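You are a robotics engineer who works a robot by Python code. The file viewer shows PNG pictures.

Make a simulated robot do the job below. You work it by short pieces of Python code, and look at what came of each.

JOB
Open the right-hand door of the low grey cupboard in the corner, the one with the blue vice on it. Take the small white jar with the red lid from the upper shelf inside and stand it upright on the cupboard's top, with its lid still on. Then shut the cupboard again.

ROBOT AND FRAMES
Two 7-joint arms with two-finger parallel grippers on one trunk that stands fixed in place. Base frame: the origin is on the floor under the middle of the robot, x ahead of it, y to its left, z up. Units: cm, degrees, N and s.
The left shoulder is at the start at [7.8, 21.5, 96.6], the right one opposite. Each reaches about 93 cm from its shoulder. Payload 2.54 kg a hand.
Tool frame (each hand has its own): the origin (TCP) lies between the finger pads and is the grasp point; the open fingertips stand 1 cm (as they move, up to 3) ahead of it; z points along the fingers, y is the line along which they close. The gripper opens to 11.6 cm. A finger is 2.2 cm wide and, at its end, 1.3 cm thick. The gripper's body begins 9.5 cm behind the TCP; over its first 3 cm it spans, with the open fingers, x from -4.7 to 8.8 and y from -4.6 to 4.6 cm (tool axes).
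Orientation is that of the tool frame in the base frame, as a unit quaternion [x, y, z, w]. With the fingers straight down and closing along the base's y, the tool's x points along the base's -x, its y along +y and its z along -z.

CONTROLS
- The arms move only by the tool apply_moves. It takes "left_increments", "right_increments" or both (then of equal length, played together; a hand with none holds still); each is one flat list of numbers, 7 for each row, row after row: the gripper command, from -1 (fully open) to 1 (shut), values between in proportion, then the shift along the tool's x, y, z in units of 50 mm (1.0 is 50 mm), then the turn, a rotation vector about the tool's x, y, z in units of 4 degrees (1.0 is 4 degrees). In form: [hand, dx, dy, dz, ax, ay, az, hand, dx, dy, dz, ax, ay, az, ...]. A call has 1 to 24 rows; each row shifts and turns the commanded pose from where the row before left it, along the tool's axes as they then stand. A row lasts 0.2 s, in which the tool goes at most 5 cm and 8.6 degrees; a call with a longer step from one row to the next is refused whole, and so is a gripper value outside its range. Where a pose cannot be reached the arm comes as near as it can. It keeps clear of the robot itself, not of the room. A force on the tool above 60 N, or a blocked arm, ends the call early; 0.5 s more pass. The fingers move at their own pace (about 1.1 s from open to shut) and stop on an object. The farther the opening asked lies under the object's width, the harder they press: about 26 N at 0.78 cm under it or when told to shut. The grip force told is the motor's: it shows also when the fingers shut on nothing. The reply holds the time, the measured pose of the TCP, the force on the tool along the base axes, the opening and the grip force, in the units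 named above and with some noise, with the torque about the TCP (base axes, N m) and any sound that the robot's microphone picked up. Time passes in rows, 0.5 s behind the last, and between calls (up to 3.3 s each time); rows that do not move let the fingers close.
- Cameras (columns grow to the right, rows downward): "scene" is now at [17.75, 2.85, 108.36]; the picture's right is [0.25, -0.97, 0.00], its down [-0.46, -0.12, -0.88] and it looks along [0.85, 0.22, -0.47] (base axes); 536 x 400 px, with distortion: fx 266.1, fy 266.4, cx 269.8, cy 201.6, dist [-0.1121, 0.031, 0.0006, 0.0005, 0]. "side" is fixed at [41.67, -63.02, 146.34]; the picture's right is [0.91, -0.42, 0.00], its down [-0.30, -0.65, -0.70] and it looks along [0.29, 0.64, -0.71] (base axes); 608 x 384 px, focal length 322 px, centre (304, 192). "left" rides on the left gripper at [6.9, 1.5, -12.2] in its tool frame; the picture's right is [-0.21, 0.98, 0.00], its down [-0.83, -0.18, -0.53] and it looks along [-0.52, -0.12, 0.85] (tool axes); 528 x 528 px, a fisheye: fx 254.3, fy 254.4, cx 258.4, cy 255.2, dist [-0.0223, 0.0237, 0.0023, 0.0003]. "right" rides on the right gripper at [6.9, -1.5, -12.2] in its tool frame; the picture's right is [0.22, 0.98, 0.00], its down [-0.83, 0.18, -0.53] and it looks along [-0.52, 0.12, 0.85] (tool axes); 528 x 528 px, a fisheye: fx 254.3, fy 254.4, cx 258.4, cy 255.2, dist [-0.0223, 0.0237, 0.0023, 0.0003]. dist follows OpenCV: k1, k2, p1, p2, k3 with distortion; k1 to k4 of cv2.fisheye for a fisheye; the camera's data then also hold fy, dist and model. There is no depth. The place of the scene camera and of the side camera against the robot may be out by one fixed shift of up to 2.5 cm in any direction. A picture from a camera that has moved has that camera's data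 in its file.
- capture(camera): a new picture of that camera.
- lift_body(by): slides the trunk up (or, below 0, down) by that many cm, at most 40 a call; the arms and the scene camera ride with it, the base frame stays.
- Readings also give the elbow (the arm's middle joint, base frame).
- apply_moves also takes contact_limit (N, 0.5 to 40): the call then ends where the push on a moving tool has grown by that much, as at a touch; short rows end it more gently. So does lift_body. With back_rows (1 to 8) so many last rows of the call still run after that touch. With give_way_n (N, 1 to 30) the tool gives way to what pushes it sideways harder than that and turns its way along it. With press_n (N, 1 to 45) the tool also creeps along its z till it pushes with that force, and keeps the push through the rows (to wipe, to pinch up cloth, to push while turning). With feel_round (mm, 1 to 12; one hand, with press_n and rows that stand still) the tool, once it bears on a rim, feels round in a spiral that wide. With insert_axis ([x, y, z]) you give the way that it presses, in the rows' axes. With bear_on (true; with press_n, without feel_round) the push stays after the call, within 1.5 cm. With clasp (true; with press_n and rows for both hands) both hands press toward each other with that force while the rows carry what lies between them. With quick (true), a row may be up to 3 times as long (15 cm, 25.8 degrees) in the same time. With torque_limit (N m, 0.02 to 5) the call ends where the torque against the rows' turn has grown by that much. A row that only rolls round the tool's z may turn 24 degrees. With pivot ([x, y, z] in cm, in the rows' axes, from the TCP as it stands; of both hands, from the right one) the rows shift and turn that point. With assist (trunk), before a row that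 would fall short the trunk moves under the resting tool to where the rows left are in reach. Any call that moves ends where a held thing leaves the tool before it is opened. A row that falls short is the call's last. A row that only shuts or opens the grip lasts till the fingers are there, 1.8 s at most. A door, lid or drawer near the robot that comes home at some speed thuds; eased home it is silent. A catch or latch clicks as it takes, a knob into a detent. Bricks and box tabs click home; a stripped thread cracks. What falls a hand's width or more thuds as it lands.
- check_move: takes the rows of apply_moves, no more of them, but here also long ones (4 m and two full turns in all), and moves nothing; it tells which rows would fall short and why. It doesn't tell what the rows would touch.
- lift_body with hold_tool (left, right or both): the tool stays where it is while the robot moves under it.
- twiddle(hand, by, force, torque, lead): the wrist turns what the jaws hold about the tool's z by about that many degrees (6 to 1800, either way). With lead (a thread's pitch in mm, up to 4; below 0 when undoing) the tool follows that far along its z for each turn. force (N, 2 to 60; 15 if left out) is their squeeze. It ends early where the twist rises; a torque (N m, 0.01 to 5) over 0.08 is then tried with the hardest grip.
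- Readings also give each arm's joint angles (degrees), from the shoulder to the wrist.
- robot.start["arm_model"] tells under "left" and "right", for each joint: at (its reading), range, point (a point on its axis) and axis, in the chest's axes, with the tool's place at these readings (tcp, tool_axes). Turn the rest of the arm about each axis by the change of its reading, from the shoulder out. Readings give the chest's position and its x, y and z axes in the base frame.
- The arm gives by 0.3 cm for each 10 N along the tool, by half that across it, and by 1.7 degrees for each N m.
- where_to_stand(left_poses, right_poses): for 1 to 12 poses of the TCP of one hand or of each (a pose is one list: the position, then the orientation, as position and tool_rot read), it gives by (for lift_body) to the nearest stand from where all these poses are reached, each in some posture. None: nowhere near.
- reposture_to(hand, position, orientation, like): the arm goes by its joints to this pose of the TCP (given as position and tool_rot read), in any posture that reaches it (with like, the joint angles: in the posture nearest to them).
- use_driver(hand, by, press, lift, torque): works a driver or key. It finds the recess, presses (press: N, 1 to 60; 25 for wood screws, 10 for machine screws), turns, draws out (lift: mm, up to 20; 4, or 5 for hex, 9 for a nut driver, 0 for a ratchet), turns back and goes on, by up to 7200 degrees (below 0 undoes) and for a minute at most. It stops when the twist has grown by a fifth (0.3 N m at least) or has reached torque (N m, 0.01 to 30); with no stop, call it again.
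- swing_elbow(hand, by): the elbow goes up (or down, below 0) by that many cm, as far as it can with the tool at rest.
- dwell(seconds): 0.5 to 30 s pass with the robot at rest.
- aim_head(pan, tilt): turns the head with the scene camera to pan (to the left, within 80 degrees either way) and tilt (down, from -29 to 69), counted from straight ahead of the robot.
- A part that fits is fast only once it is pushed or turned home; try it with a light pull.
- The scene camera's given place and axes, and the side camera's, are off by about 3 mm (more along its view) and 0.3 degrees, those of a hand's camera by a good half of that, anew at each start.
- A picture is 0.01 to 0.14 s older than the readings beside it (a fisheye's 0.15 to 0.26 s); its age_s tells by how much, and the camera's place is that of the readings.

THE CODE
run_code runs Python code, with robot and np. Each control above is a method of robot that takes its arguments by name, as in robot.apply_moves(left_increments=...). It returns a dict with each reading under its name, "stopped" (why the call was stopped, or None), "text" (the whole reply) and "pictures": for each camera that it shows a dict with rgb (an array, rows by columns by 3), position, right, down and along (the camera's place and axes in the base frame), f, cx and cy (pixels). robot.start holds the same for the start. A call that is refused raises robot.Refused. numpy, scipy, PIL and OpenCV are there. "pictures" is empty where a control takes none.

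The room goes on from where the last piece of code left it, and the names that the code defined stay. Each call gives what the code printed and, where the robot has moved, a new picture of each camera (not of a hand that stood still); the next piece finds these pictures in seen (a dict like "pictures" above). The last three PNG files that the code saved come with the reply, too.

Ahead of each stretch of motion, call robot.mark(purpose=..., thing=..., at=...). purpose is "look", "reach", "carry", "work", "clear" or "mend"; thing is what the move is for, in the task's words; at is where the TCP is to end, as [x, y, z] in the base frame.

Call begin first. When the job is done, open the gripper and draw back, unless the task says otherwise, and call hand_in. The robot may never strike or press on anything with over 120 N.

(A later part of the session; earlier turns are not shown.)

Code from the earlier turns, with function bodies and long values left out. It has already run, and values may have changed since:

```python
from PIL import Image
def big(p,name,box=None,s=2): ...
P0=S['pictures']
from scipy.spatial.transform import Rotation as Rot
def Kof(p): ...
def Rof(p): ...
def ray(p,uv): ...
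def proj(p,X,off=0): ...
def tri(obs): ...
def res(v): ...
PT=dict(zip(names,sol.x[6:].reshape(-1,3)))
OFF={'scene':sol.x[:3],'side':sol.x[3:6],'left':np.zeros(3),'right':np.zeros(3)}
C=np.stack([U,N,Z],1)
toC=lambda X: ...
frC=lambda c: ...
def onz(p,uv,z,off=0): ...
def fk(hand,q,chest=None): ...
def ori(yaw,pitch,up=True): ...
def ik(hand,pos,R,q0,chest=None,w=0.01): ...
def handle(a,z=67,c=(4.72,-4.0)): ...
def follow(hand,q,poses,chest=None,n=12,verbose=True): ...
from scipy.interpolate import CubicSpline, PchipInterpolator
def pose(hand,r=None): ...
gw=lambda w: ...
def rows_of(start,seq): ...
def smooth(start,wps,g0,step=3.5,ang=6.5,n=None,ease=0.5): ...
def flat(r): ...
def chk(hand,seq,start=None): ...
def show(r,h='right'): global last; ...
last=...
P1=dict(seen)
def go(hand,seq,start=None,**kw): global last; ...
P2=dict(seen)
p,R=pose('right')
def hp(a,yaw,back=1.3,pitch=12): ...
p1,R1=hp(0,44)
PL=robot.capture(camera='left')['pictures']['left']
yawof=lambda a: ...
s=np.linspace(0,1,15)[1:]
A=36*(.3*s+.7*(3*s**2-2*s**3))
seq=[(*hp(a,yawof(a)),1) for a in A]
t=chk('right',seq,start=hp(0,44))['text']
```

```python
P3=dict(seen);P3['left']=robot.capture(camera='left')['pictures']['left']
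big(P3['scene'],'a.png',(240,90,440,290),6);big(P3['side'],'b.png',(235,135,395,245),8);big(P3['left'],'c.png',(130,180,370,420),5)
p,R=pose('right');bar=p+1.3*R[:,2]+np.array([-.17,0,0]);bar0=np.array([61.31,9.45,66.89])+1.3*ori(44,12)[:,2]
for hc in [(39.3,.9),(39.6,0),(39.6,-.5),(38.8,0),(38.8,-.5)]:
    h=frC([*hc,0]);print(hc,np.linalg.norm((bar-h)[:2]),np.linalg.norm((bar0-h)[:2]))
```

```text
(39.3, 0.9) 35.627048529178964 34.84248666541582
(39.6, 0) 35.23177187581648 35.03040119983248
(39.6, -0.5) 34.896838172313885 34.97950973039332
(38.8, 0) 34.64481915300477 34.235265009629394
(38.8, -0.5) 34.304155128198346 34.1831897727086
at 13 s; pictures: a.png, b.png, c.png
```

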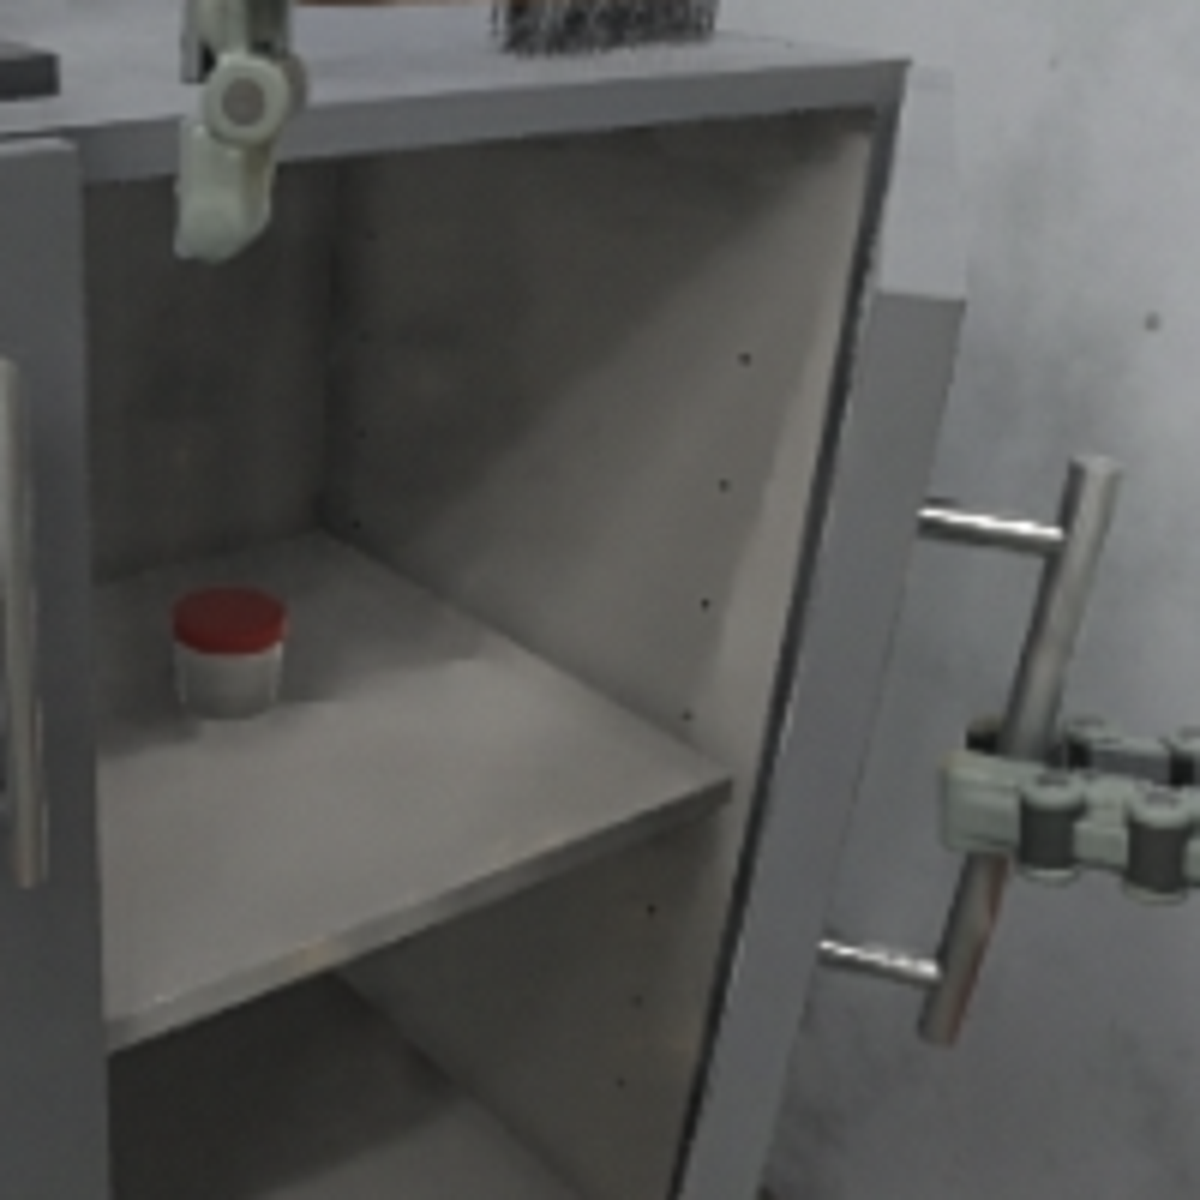

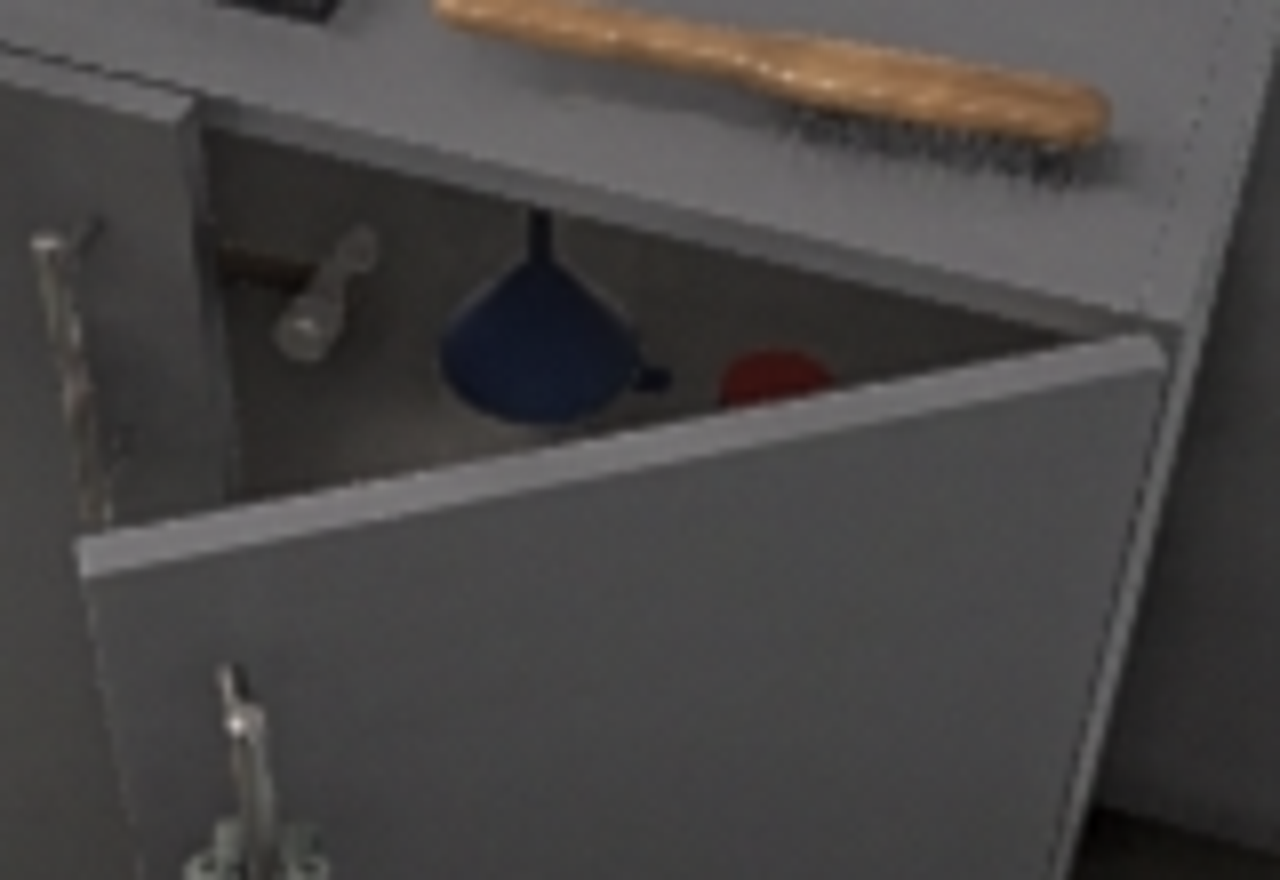

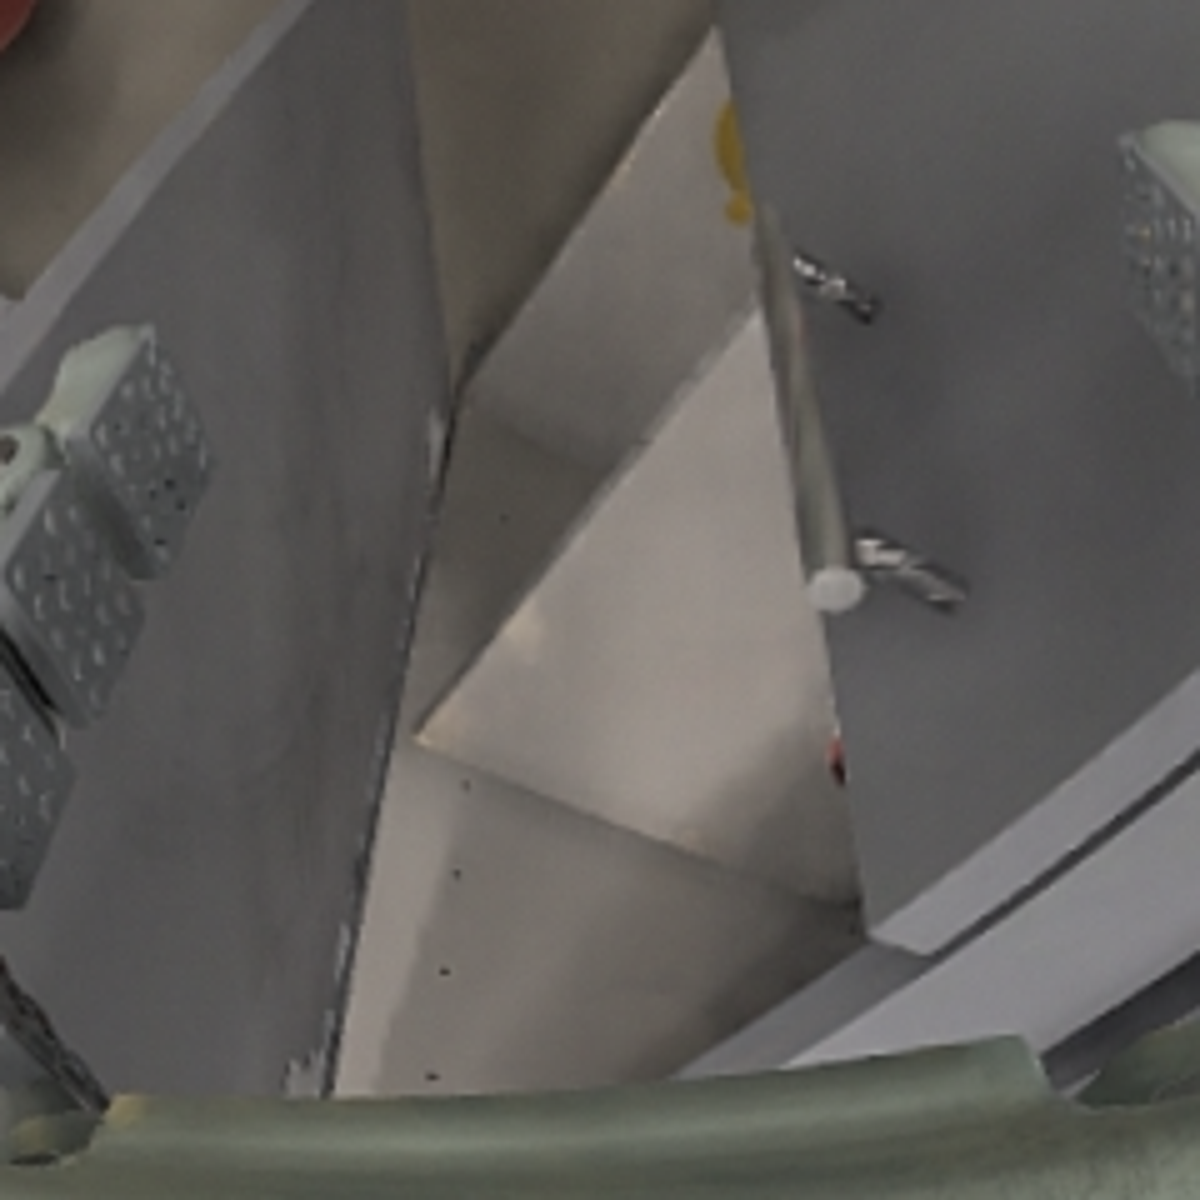

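```python
sc=lambda x,y:(240+x/6-.5,90+y/6-.5);sd=lambda x,y:(235+x/8-.5,135+y/8-.5);lf=lambda x,y:(130+x/5-.5,180+y/5-.5)
def onplane(p,uv,off,axis,val):
    d=ray(p,uv)@C;c=toC(p['position']+off);return c+d*(val-c[axis])/d[axis]
J,e=tri([(P3['scene'],sc(229,610),OFF['scene']),(P3['side'],sd(778,388),OFF['side'])]);print('lid',J,toC(J),e)
X,e=tri([(P3['scene'],sc(733,776),OFF['scene']),(P3['left'],lf(413,741))]);print('shelf corner',toC(X),e)
print(onplane(P3['scene'],sc(733,776),OFF['scene'],0,38),onplane(P3['scene'],sc(322,528),OFF['scene'],0,38),onplane(P3['left'],lf(413,741),0,0,38))
print('top underside',onplane(P3['scene'],sc(877,108),OFF['scene'],1,1.9))
zs=X[2]
print('jar base front',onplane(P3['scene'],sc(229,718),OFF['scene'],2,zs))
dist=np.linalg.norm(J-P3['scene']['position']-OFF['scene']);print('lid d',113/6/266*dist,'body d',103/6/266*dist)
for nm,uv in dict(funL=(440,355),funR=(640,358),funF=(540,423),tab=(670,380),hammer=(305,340)).items(): print(nm,onplane(P3['side'],sd(*uv),OFF['side'],2,zs))
G=J.copy();G[2]=zs+3
for h in('left','right'):
  sh=np.array([7.85,21.5 if h=='left' else -21.5,77.65]);print(h,'dist',np.linalg.norm(G-sh))
  for y in (0,10,20,30):
    print(y,[(pt,round(float(np.linalg.norm(G-25*ori(y,pt)[:,2]-sh)),1),robot.where_to_stand(**{h+'_poses':[flat(np.r_[G-1.5*ori(y,pt)[:,2],Rot.from_matrix(ori(y,pt)).as_quat()])]})['text']) for pt in (15,25)])
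```

```text
lid [91.8  18.8  50.78] [19.59 23.15 50.78] [0.06, 0.06]
shelf corner [37.19  2.86 45.77] [0.08, 0.08]
[38.    3.55 45.08] [38.   40.65 45.1 ] [38.    3.1  45.15]
top underside [37.49  1.9  78.36]
jar base front [18.17 20.65 45.77]
lid d 6.011647673569043 body d 5.479643454669129
funL [ 0.02 24.24 45.77]
funR [10.47 27.91 45.77]
funF [ 7.11 21.2  45.77]
tab [12.59 26.83 45.77]
hammer [-7.48 22.73 45.77]
left dist 88.81810499074702
0 [(15, 63.9, 'by: 0.0'), (25, 64.0, 'by: 0.0')]
10 [(15, 64.6, 'by: 0.0'), (25, 64.6, 'by: 0.0')]
20 [(15, 66.1, 'by: None'), (25, 66.1, 'by: None')]
30 [(15, 68.5, 'by: None'), (25, 68.3, 'by: None')]
right dist 97.49485439145109
0 [(15, 75.5, 'by: None'), (25, 75.6, 'by: None')]
10 [(15, 73.7, 'by: None'), (25, 73.9, 'by: None')]
20 [(15, 72.7, 'by: None'), (25, 72.9, 'by: None')]
30 [(15, 72.6, 'by: None'), (25, 72.9, 'by: None')]
at 13 s; pictures: scene, side
```

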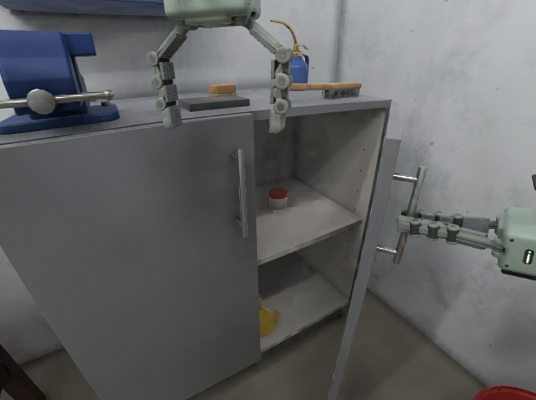

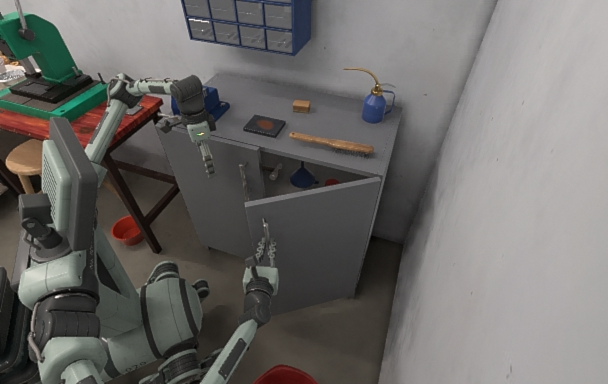

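```python
HC=np.array([39.4,-0.4,0]);H=frC(HC)
b0=toC(bar0);print(b0)
def handle(a,z=66.8):
    v=frC([b0[0],b0[1],z])-H; return H+Rot.from_euler('z',a,degrees=True).apply(v)
def door_angle(r=None):
    p,R=pose('right',r);v=p+1.3*R[:,2]-H;w=handle(0)-H
    return (np.degrees(np.arctan2(v[1],v[0])-np.arctan2(w[1],w[0]))+180)%360-180,np.hypot(*v[:2])-np.hypot(*w[:2]),np.degrees(np.arctan2(R[1,2],R[0,2]))
print(door_angle())
for amax in (55,60,65,70):
  for k in (.45,.57):
    yw=lambda a:44+a*.57 if a<36 else 64.5+(a-36)*k
    A=list(np.linspace(36,amax,8)[1:])+list(np.linspace(amax,0,15)[1:])
    print(amax,k,chk('right',[(*hp(a,yw(a)),1) for a in A])['text'])
# does my IK mimic the arm?
q=np.array([66.4,32.8,-73.7,115.3,-164.0,40.7,57.4]);ch=np.array([4.85,0.02,77.66])
q=follow('right',q,[hp(a,yawof(a)) for a in (12,24,36)],ch)
qq=np.array(last['left_joint angles']);qq[3]=2;pp=fk('left',qq,ch)[2];print('max d',np.linalg.norm(pp[5]-pp[1]))
G=np.array([J[0],J[1],47.6])
for y in (20,24,27,30,33):
    Rj=ori(y,20);g=G-1.6*Rj[:,2]
    seq=[(np.array([52,6,72.]),ori(60,60),0),(np.array([62,5,58.]),ori(15,30),0),(g-14*Rj[:,2],Rj,0),(g-7*Rj[:,2],Rj,0),(g-3*Rj[:,2],Rj,0),(g,Rj,0)]
    print(y,round(np.linalg.norm(g-23.5*Rj[:,2]-pp[1]),1),chk('left',seq)['text'])
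```

```text
[ 4.78 -3.81 66.62]
(np.float64(36.44952449293851), np.float64(-0.14497791134889582), np.float64(63.22972769500324))
55 0.45 right hand would fall short: row 4, 5, 6 (row 4: joint 3, 5 at its end (1 is at the shoulder); short by 0.5 cm and 0.0 degrees; another posture of the arm reaches the last pose; with assist the robot looks for a place from which the rows are in reach)
55 0.57 right hand would fall short: row 5, 6 (row 5: joint 3, 5 at its end (1 is at the shoulder); short by 1.7 cm and 2.0 degrees; another posture of the arm reaches the last pose; with assist the robot looks for a place from which the rows are in reach)
60 0.45 right hand would fall short: row 4, 5, 6, 21 (row 4: joint 3, 5 at its end (1 is at the shoulder); short by 2.1 cm and 2.0 degrees; another posture of the arm reaches the last pose; with assist the robot looks for a place from which the rows are in reach)
60 0.57 right hand would fall short: row 4, 5, 6, 21 (row 4: joint 3, 5 at its end (1 is at the shoulder); short by 2.0 cm and 2.0 degrees; another posture of the arm reaches the last pose; with assist the robot looks for a place from which the rows are in reach)
65 0.45 right hand would fall short: row 3, 4, 5, 6, 21 (row 3: joint 3, 5 at its end (1 is at the shoulder); short by 1.5 cm and 1.0 degrees; another posture of the arm reaches the last pose; with assist the robot looks for a place from which the rows are in reach)
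65 0.57 right hand would fall short: row 3, 4, 5, 6, 21 (row 3: joint 3, 5 at its end (1 is at the shoulder); short by 1.0 cm and 1.0 degrees; another posture of the arm reaches the last pose; with assist the robot looks for a place from which the rows are in reach)
70 0.45 right hand would fall short: row 3, 4, 5, 6, 20, 21 (row 3: joint 3, 5 at its end (1 is at the shoulder); short by 2.9 cm and 2.0 degrees; another posture of the arm reaches the last pose; with assist the robot looks for a place from which the rows are in reach)
70 0.57 right hand would fall short: row 3, 4, 5, 6, 20, 21 (row 3: joint 3, 5 at its end (1 is at the shoulder); short by 2.8 cm and 3.0 degrees; another posture of the arm reaches the last pose; with assist the robot looks for a place from which the rows are in reach)
   [57.  3. 67.] [  69.   48.  -77.  124. -155.   28.   53.] 0.0 elbow [ 31. -46.  69.] wrist [ 43. -15.  72.]
   [55. -4. 67.] [  85.   64.  -95.  125. -137.    7.   41.] 0.01 elbow [ 25. -52.  76.] wrist [ 43. -23.  72.]
   [ 54. -11.  67.] [ 125.   67. -142.  120. -148.  -20.   55.] 0.01 elbow [ 21. -53.  85.] wrist [ 44. -32.  72.]
max d 69.06113358119465
20 66.3 every row is in reach
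24 67.1 every row is in reach
27 67.8 every row is in reach
30 68.6 every row is in reach
33 69.4 left hand would fall short: row 6 (row 6: the arm is stretched; short by 0.4 cm and 0.0 degrees; no clear posture reaches the last pose from here; with assist the robot looks for a place from which the rows are in reach)
at 13 s; pictures: scene, side
```

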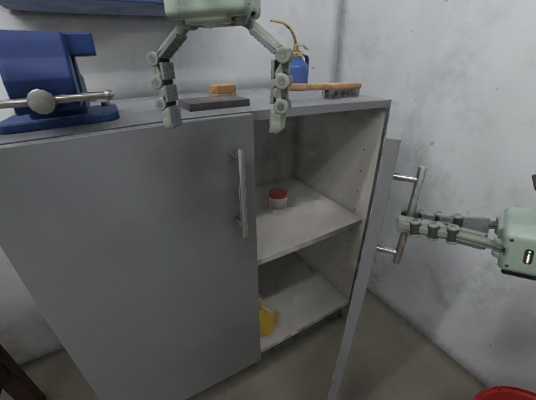

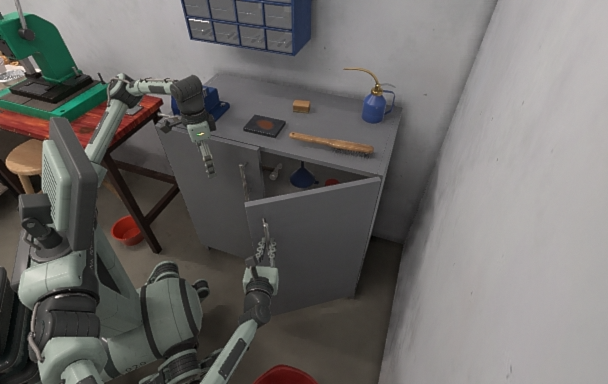

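```python
qR=np.array(last['right_joint angles'])
for amax in (56,64):
 for k in (.4,.57):
  for kp in (.3,.5,.7):
    yw=lambda a:44+a*.535 if a<36 else 63.2+(a-36)*k
    pt=lambda a:12 if a<36 else 12-(a-36)*kp
    A=list(np.linspace(36,amax,8)[1:])+list(np.linspace(amax,0,17)[1:])
    print(amax,k,kp,chk('right',[(*hp(a,yw(a),pitch=pt(a)),1) for a in A])['text'][:150])
```

```text
56 0.4 0.3 every row is in reach
56 0.4 0.5 every row is in reach
56 0.4 0.7 every row is in reach
56 0.57 0.3 every row is in reach
56 0.57 0.5 every row is in reach
56 0.57 0.7 every row is in reach
64 0.4 0.3 every row is in reach
64 0.4 0.5 every row is in reach
64 0.4 0.7 every row is in reach
64 0.57 0.3 every row is in reach
64 0.57 0.5 every row is in reach
64 0.57 0.7 every row is in reach
at 13 s; pictures: scene, side
```

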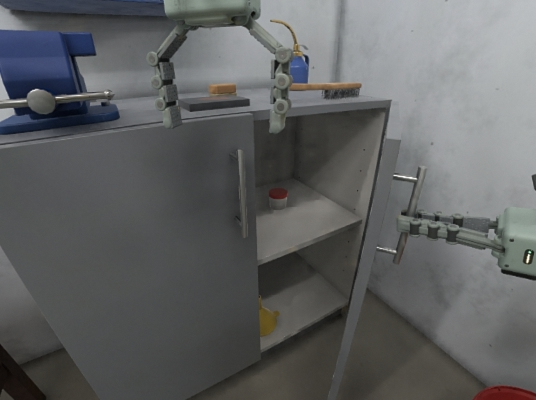

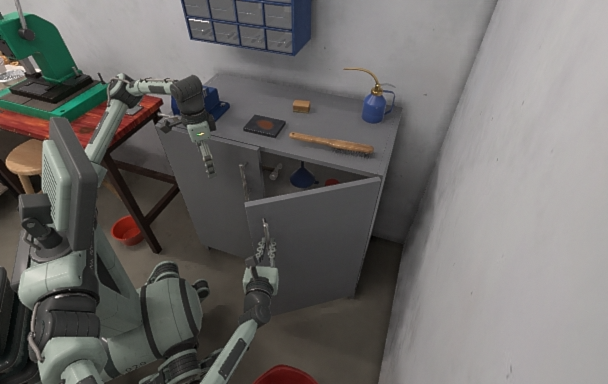

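```python
yw=lambda a:44+a*.535 if a<36 else 63.26+(a-36)*.55
pt=lambda a:12 if a<36 else 12-(a-36)*.4
dp=lambda a:hp(a,yw(a),pitch=pt(a))
s=np.linspace(0,1,11)[1:];A=36.4+(68-36.4)*(.4*s+.6*(3*s**2-2*s**3))
seq=[(*dp(a),1) for a in A]
p,R=pose('right');st=(p+[.17,0,0],R)
t=chk('right',seq+[(*dp(a),1) for a in np.linspace(68,0,15)[1:]],start=st)['text'];print(t, 'wrist',toC(seq[-1][0]-23.5*seq[-1][1][:,2]))
if 'every' in t:
    robot.mark(purpose='work',thing='right-hand door of the cupboard',at=flat(seq[-1][0]))
    r=go('right',seq,start=st,give_way_n=10);print(door_angle())
```

```text
every row is in reach wrist [ 44.21 -53.81  66.45]
t: 14.6
right_position: [53.83, -12.8, 66.94]
right_tool_rot: [0.649, 0.418, 0.536, -0.343]
right_force: [4.3, -0.2, -0.3]
right_moment: [-0.02, 0.15, 0.01]
right_gripper_width: 1.16
right_grasp_force: 25.8
right_joint angles: [129.2, 67.4, -147.6, 118.0, -148.1, -25.8, 54.3]
right_elbow: [20.09, -53.48, 85.21]
right joints allow a turn about the tool's z of: [110.0, -240.0]
the right forearm leant on something, up to 57 N
chest position: [4.85, 0.17, 77.68]
hardest press of base, trunk or arm so far: 50 N
stops so far: 1
stopped in row 4 (right hand): the arm was blocked (forearm on something outside); the commanded pose is now the measured one
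err [-4.38 16.87  0.16] 19.4
(np.float64(39.268445771678756), np.float64(-0.12654595457727424), np.float64(65.40049048834004))
at 15 s; hardest press of base, trunk or arm so far: 50 N; pictures: scene, right, side
```

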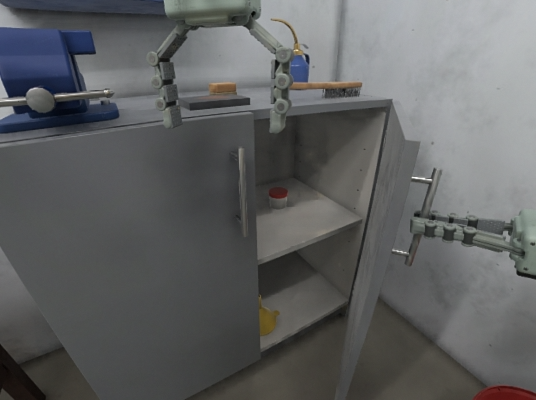

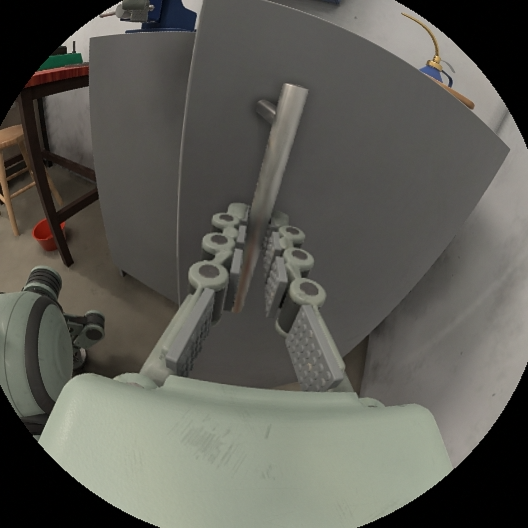

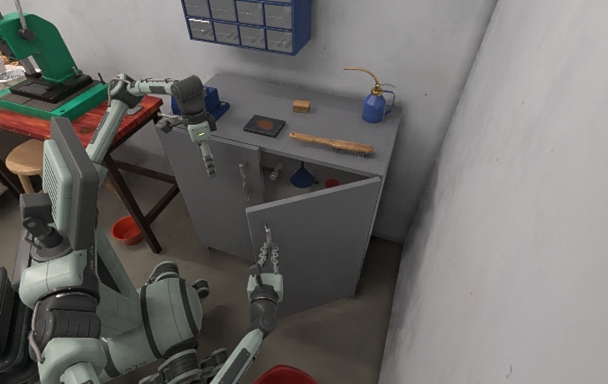

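```python
P4=dict(seen);P4['left']=robot.capture(camera='left')['pictures']['left']
def crop(p,box,s):
    im=Image.fromarray(np.asarray(p['rgb']).astype(np.uint8)).crop(box);return im.resize((im.width*s,im.height*s),Image.BICUBIC)
def vstack(ims,name,h=False):
    a=[np.array(i) for i in ims];Image.fromarray(np.concatenate(a,1 if h else 0)).save(name)
vstack([crop(P0['right'],(0,0,240,150),5),crop(P1['right'],(0,0,240,150),5)],'a.png')
vstack([crop(P0['left'],(0,30,140,250),5),crop(P4['left'],(0,30,140,250),5)],'b.png',True)
```

```text
at 15 s; hardest press of base, trunk or arm so far: 50 N; pictures: a.png, b.png
```

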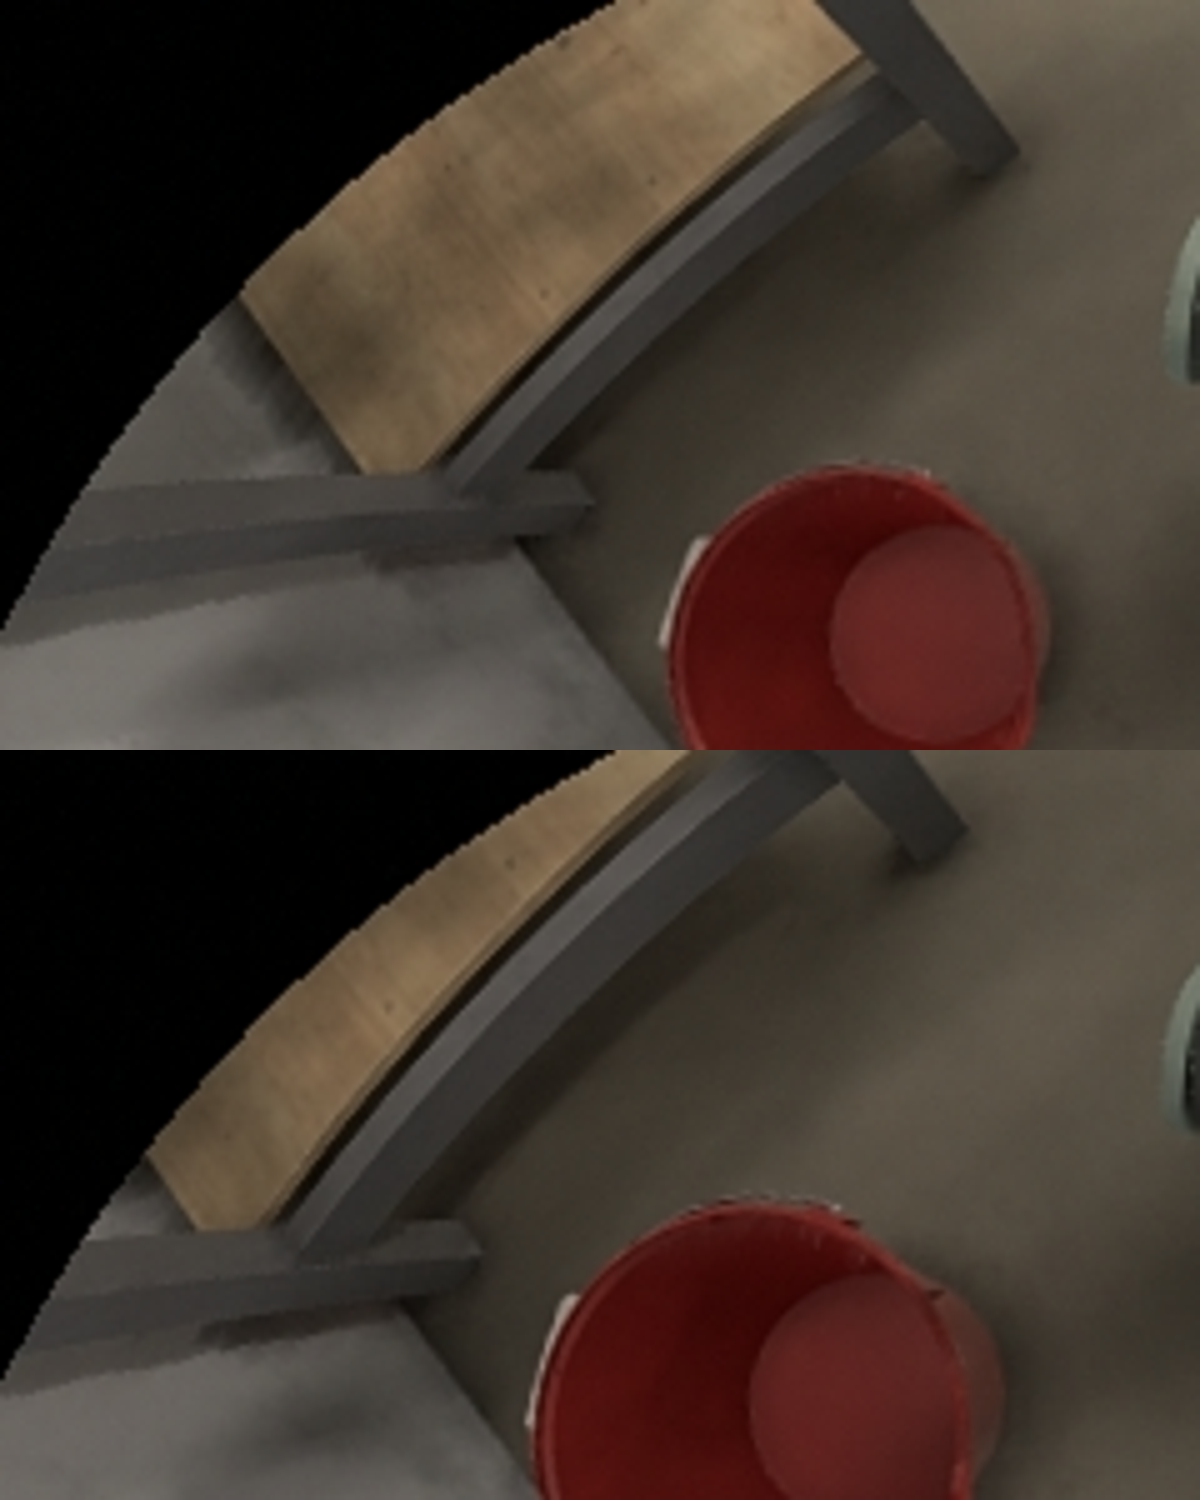

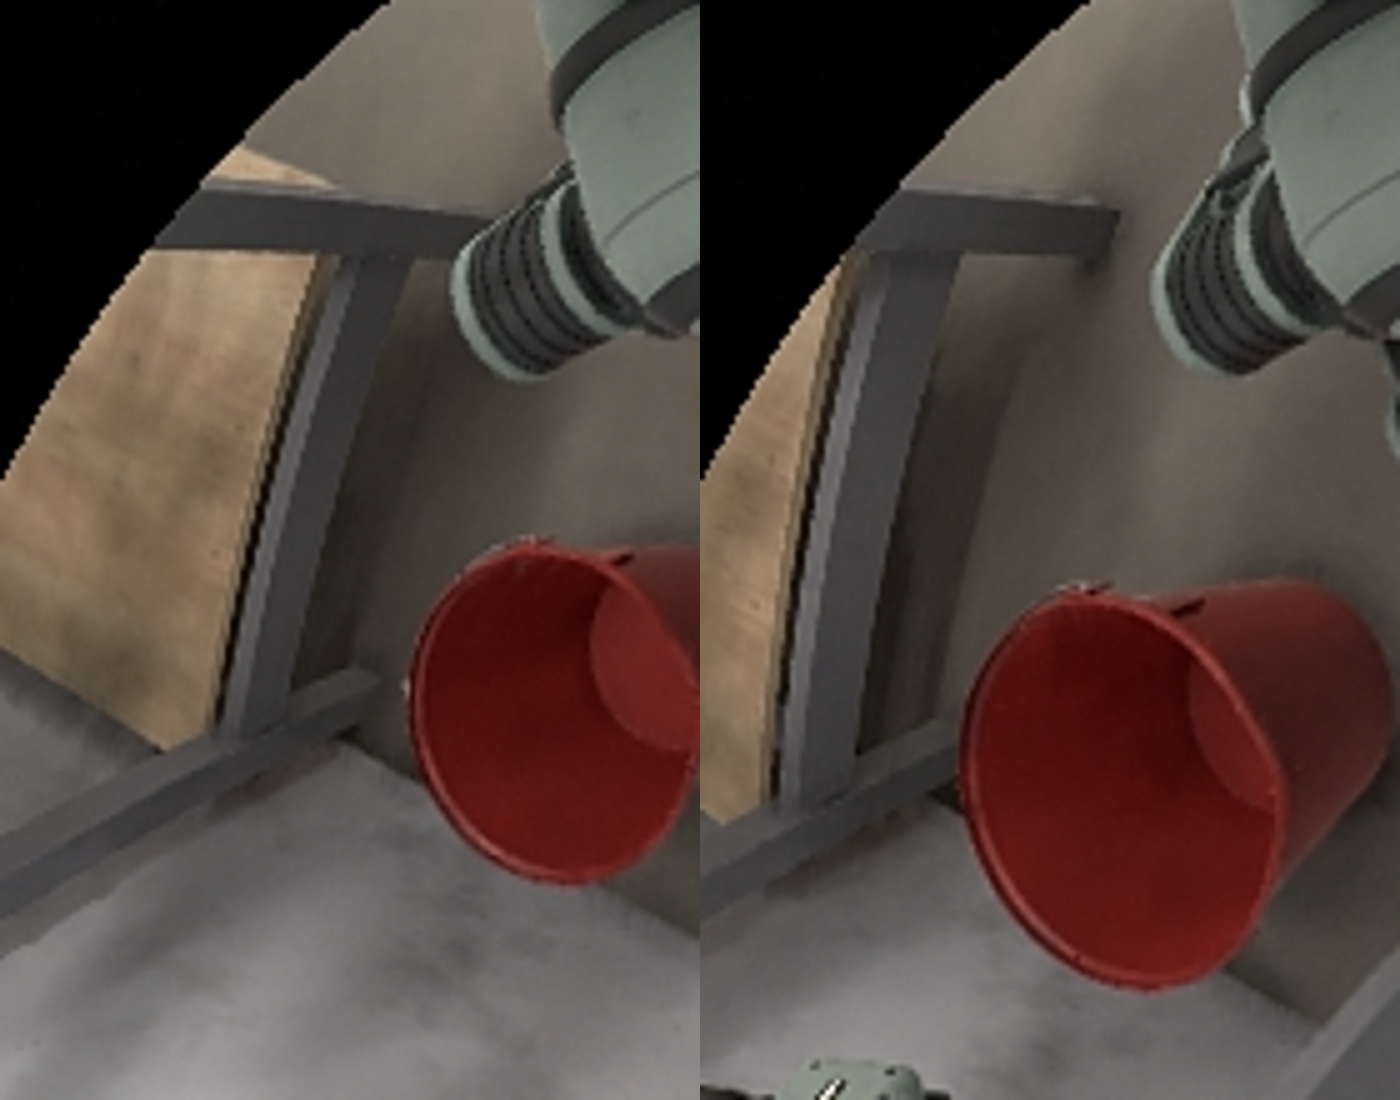

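```python
for p,uv in [(P0['right'],(1020/5,152/5)),(P0['right'],(595/5,503/5)),(P1['right'],(968/5,80/5)),(P1['right'],(483/5,502/5)),(P4['left'],(420/5,30+212/5))]:
    X=onz(p,uv,0);print(X,toC(X))
qR=np.array(last['right_joint angles']);pp=fk('right',qR,ch)[2];print(toC(pp),toC(last['right_elbow']),toC([21.22,-52.23,86.55]))
```

```text
[ -2.08 -45.     0.  ] [ -1.2  -88.44   0.  ]
[ 33.36 -80.25   0.  ] [ 48.78 -88.09   0.  ]
[ -1.84 -44.77   0.  ] [ -1.2  -88.11   0.  ]
[ 33.19 -80.14   0.  ] [ 48.58 -88.13   0.  ]
[ -1.73 -45.13   0.  ] [ -0.86 -88.28   0.  ]
[[-15.49 -60.29  77.66]
 [-10.91 -64.83  77.66]
 [ -1.83 -69.43  80.21]
 [ 20.37 -78.59  85.48]
 [ 22.75 -68.72  81.06]
 [ 23.56 -47.71  71.45]
 [ 21.65 -42.65  70.43]] [ 20.43 -78.66  85.21] [ 20.34 -76.98  86.55]
at 15 s; hardest press of base, trunk or arm so far: 50 N; pictures: none, as the robot has not moved
```

```python
robot.mark(purpose='look',thing='what the right elbow touched',at=flat(pose('right')[0]))
r=robot.aim_head(pan=-72,tilt=28.2);last=r;print(r['text'])
yw=PchipInterpolator([0,20,39.3,43,50,62],[46,56,65.4,77,88,93])
pt=PchipInterpolator([0,36,39.3,50,62],[12,12,11,2,0])
q=qR.copy()
for a in np.arange(40,62.1,1):
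    q,e=ik('right',*hp(a,float(yw(a)),pitch=float(pt(a))),q,ch);pp=fk('right',q,ch)[2]
    if a%2==0: print(a,q.round(),round(e,2),toC(pp[3]).round(1),toC(pp[5]).round(1))
big(robot.capture(camera='scene')['pictures']['scene'],'a.png',s=2)
```

```text
t: 16.6
left_position: [45.73, 15.46, 81.79]
left_tool_rot: [-0.001, 1.0, -0.001, 0.0]
left_force: [0.6, 0.5, 0.2]
left_moment: [0.02, 0.01, 0.01]
left_gripper_width: 11.61
left_grasp_force: 0.1
left_joint angles: [127.7, 41.6, -91.9, 100.1, 122.8, -107.0, 63.2]
left_elbow: [29.7, 43.19, 94.31]
right_position: [53.84, -12.82, 66.94]
right_tool_rot: [0.648, 0.418, 0.535, -0.345]
right_force: [1.5, 0.7, -0.3]
right_moment: [0.09, -0.09, 0.0]
right_gripper_width: 1.16
right_grasp_force: 25.4
right_joint angles: [129.2, 67.4, -147.6, 117.9, -148.3, -25.8, 54.6]
right_elbow: [20.05, -53.44, 85.03]
the right forearm leant on something, up to 34 N
trunk travel left (down, up): [-1.3, 27.6]
chest position: [4.84, 0.14, 77.69]
chest axes: [[1.0, 0.0, -0.0013], [0.0, 1.0, -0.0017], [0.0013, 0.0017, 1.0]]
head pan, tilt: [-72.0, 28.3]
hardest press of base, trunk or arm so far: 50 N
stops so far: 1
40.0 [ 129.   68. -147.  117. -152.  -28.   57.] 0.0 [ 20.4 -78.8  85.2] [ 24.2 -47.9  71.4]
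42.0 [ 126.   65. -147.  110. -155.  -40.   60.] 0.0 [ 20.9 -77.3  85.5] [ 27.9 -47.5  70.7]
44.0 [ 123.   64. -146.  103. -156.  -50.   60.] 0.0 [ 21.4 -76.   85.4] [ 30.8 -47.2  69.8]
46.0 [ 120.   62. -145.   98. -156.  -58.   59.] 0.0 [ 21.8 -74.9  85. ] [ 33.1 -47.1  68.9]
48.0 [ 118.   61. -144.   93. -156.  -65.   58.] 0.0 [ 22.2 -73.9  84.6] [ 35.1 -47.   68.1]
50.0 [ 116.   60. -144.   90. -155.  -70.   58.] 0.0 [ 22.5 -73.2  84.4] [ 36.7 -47.2  67.7]
52.0 [ 115.   59. -144.   86. -156.  -74.   59.] 0.0 [ 22.6 -72.7  84.1] [ 38.2 -47.4  67.4]
54.0 [ 113.   58. -143.   83. -156.  -78.   59.] 0.0 [ 22.8 -72.2  83.9] [ 39.6 -47.7  67.2]
56.0 [ 112.   57. -143.   80. -155.  -81.   59.] 0.0 [ 22.9 -71.7  83.7] [ 40.9 -48.   67. ]
58.0 [ 111.   57. -143.   76. -155.  -85.   60.] 0.0 [ 23.1 -71.2  83.4] [ 42.2 -48.3  66.9]
60.0 [ 110.   56. -143.   73. -155.  -88.   60.] 0.0 [ 23.2 -70.7  83.1] [ 43.5 -48.7  66.8]
62.0 [ 109.   55. -142.   70. -155.  -90.   60.] 0.0 [ 23.3 -70.3  82.8] [ 44.7 -49.1  66.8]
at 17 s; hardest press of base, trunk or arm so far: 50 N; pictures: scene, side, a.png
```

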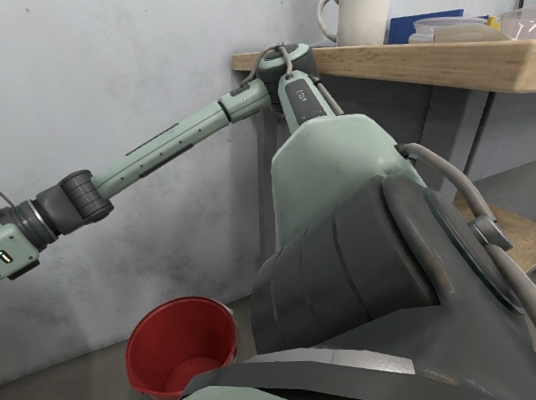

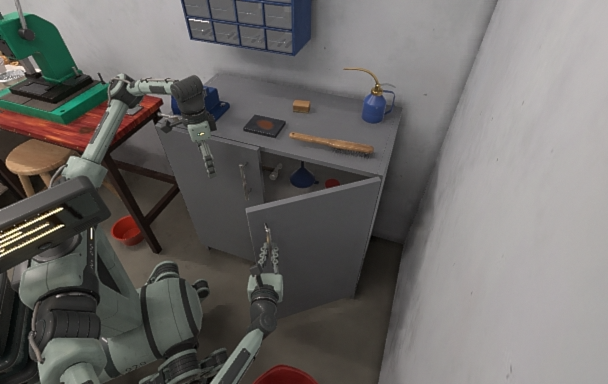

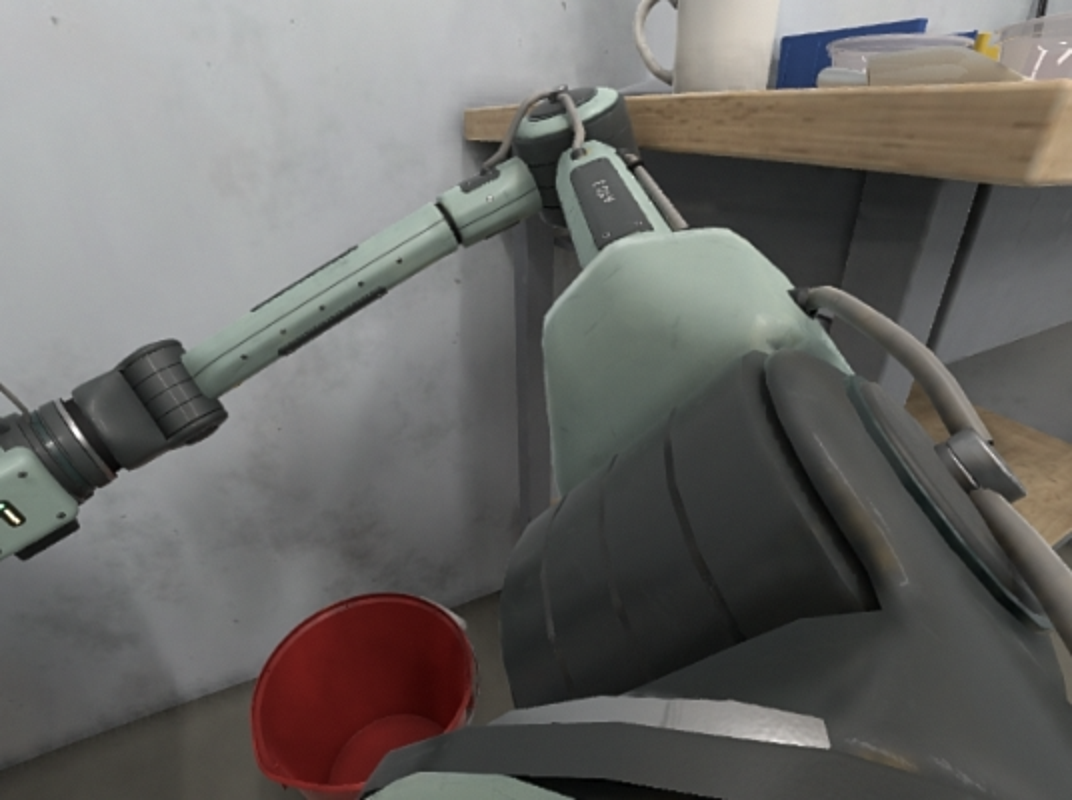

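```python
KP=[(39.3,68,10.3),(39.5,72,9),(40.2,76.5,7.5),(41.8,81,5.5),(44.5,85,3.5),(48,88,2),(52,90,1),(55.5,91.3,.4),(58.5,92,0),(60,92.3,0)]
seq=[(*hp(a,y,pitch=p_),1) for a,y,p_ in KP]
q=np.array(last['right_joint angles'])
for s_ in seq:
    q,e=ik('right',s_[0],s_[1],q,ch);pp=fk('right',q,ch)[2];print(q.round(),round(e,2),toC(pp[3]).round(1),toC(pp[5]).round(1))
t=chk('right',seq)['text'];print(t)
if 'every' in t:
    robot.mark(purpose='mend',thing='right-hand door of the cupboard',at=flat(seq[3][0]))
    r=go('right',seq[:4]);print(door_angle(),toC(r['right_elbow']))
    if r['stopped'] is None and toC(r['right_elbow'])[1]>-77:
        robot.mark(purpose='work',thing='right-hand door of the cupboard',at=flat(seq[-1][0]))
        r=go('right',seq[4:],start=seq[3][:2],give_way_n=10);print(door_angle(),toC(r['right_elbow']))
        robot.mark(purpose='look',thing='small white jar with the red lid',at=flat(pose('right')[0]))
        last=robot.aim_head(pan=14.6,tilt=28.2);print([l for l in last['text'].split('\n') if 'leant' in l])
```

```text
[ 128.   67. -147.  116. -150.  -29.   56.] 0.0 [ 20.6 -78.1  85.5] [ 24.4 -47.4  71.2]
[ 126.   65. -147.  112. -151.  -36.   56.] 0.0 [ 21.  -77.   85.7] [ 26.1 -46.8  70.7]
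[ 124.   63. -146.  108. -152.  -44.   57.] 0.0 [ 21.4 -75.7  85.8] [ 28.1 -46.3  70. ]
[ 121.   61. -146.  103. -153.  -52.   57.] 0.0 [ 21.8 -74.5  85.6] [ 30.5 -45.9  69.2]
[ 119.   60. -145.   97. -154.  -61.   57.] 0.0 [ 22.2 -73.5  85.2] [ 33.1 -46.   68.3]
[ 117.   59. -145.   91. -154.  -69.   57.] 0.0 [ 22.5 -72.8  84.8] [ 35.7 -46.5  67.7]
[ 115.   58. -145.   86. -154.  -76.   58.] 0.0 [ 22.7 -72.2  84.3] [ 38.4 -47.2  67.2]
[ 113.   57. -144.   81. -155.  -81.   59.] 0.0 [ 22.9 -71.6  83.9] [ 40.6 -47.9  67. ]
[ 111.   56. -144.   76. -154.  -85.   59.] 0.0 [ 23.1 -71.1  83.5] [ 42.4 -48.5  66.8]
[ 111.   56. -144.   74. -154.  -87.   59.] 0.0 [ 23.2 -70.7  83.4] [ 43.3 -48.8  66.8]
every row is in reach
t: 17.8
right_position: [54.22, -14.74, 66.83]
right_tool_rot: [0.567, 0.479, 0.513, -0.43]
right_force: [9.7, -0.4, -1.1]
right_moment: [-0.25, 0.22, -0.18]
right_gripper_width: 1.16
right_grasp_force: 26.1
right_joint angles: [119.4, 63.0, -142.0, 102.8, -156.1, -50.4, 59.1]
right_elbow: [23.5, -52.2, 84.76]
right joints allow a turn about the tool's z of: [110.0, -230.0]
the right forearm leant on something, up to 35 N
chest position: [4.76, 0.03, 77.6]
hardest press of base, trunk or arm so far: 50 N
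stops so far: 1
err [ 0.16 -0.29 -0.09] 0.9
(np.float64(42.29129568673693), np.float64(-0.16925382415828238), np.float64(80.16099112460304)) [ 21.92 -75.34  84.76]
t: 19.4
right_position: [56.68, -25.31, 66.74]
right_tool_rot: [0.485, 0.516, 0.484, -0.514]
right_force: [6.0, 1.7, -0.1]
right_moment: [-0.1, 0.08, 0.04]
right_gripper_width: 1.16
right_grasp_force: 25.7
right_joint angles: [107.7, 56.4, -139.1, 72.1, -157.0, -87.8, 61.5]
right_elbow: [27.64, -49.86, 82.62]
right joints allow a turn about the tool's z of: [110.0, -230.0]
chest position: [4.75, 0.03, 77.6]
hardest press of base, trunk or arm so far: 50 N
stops so far: 1
err [ 0.22 -0.04 -0.06] 1.2
(np.float64(60.177861827274796), np.float64(-0.1609589658048236), np.float64(93.49562736775154)) [ 23.17 -70.75  82.62]
[]
at 21 s; hardest press of base, trunk or arm so far: 50 N; pictures: scene, right, side
```

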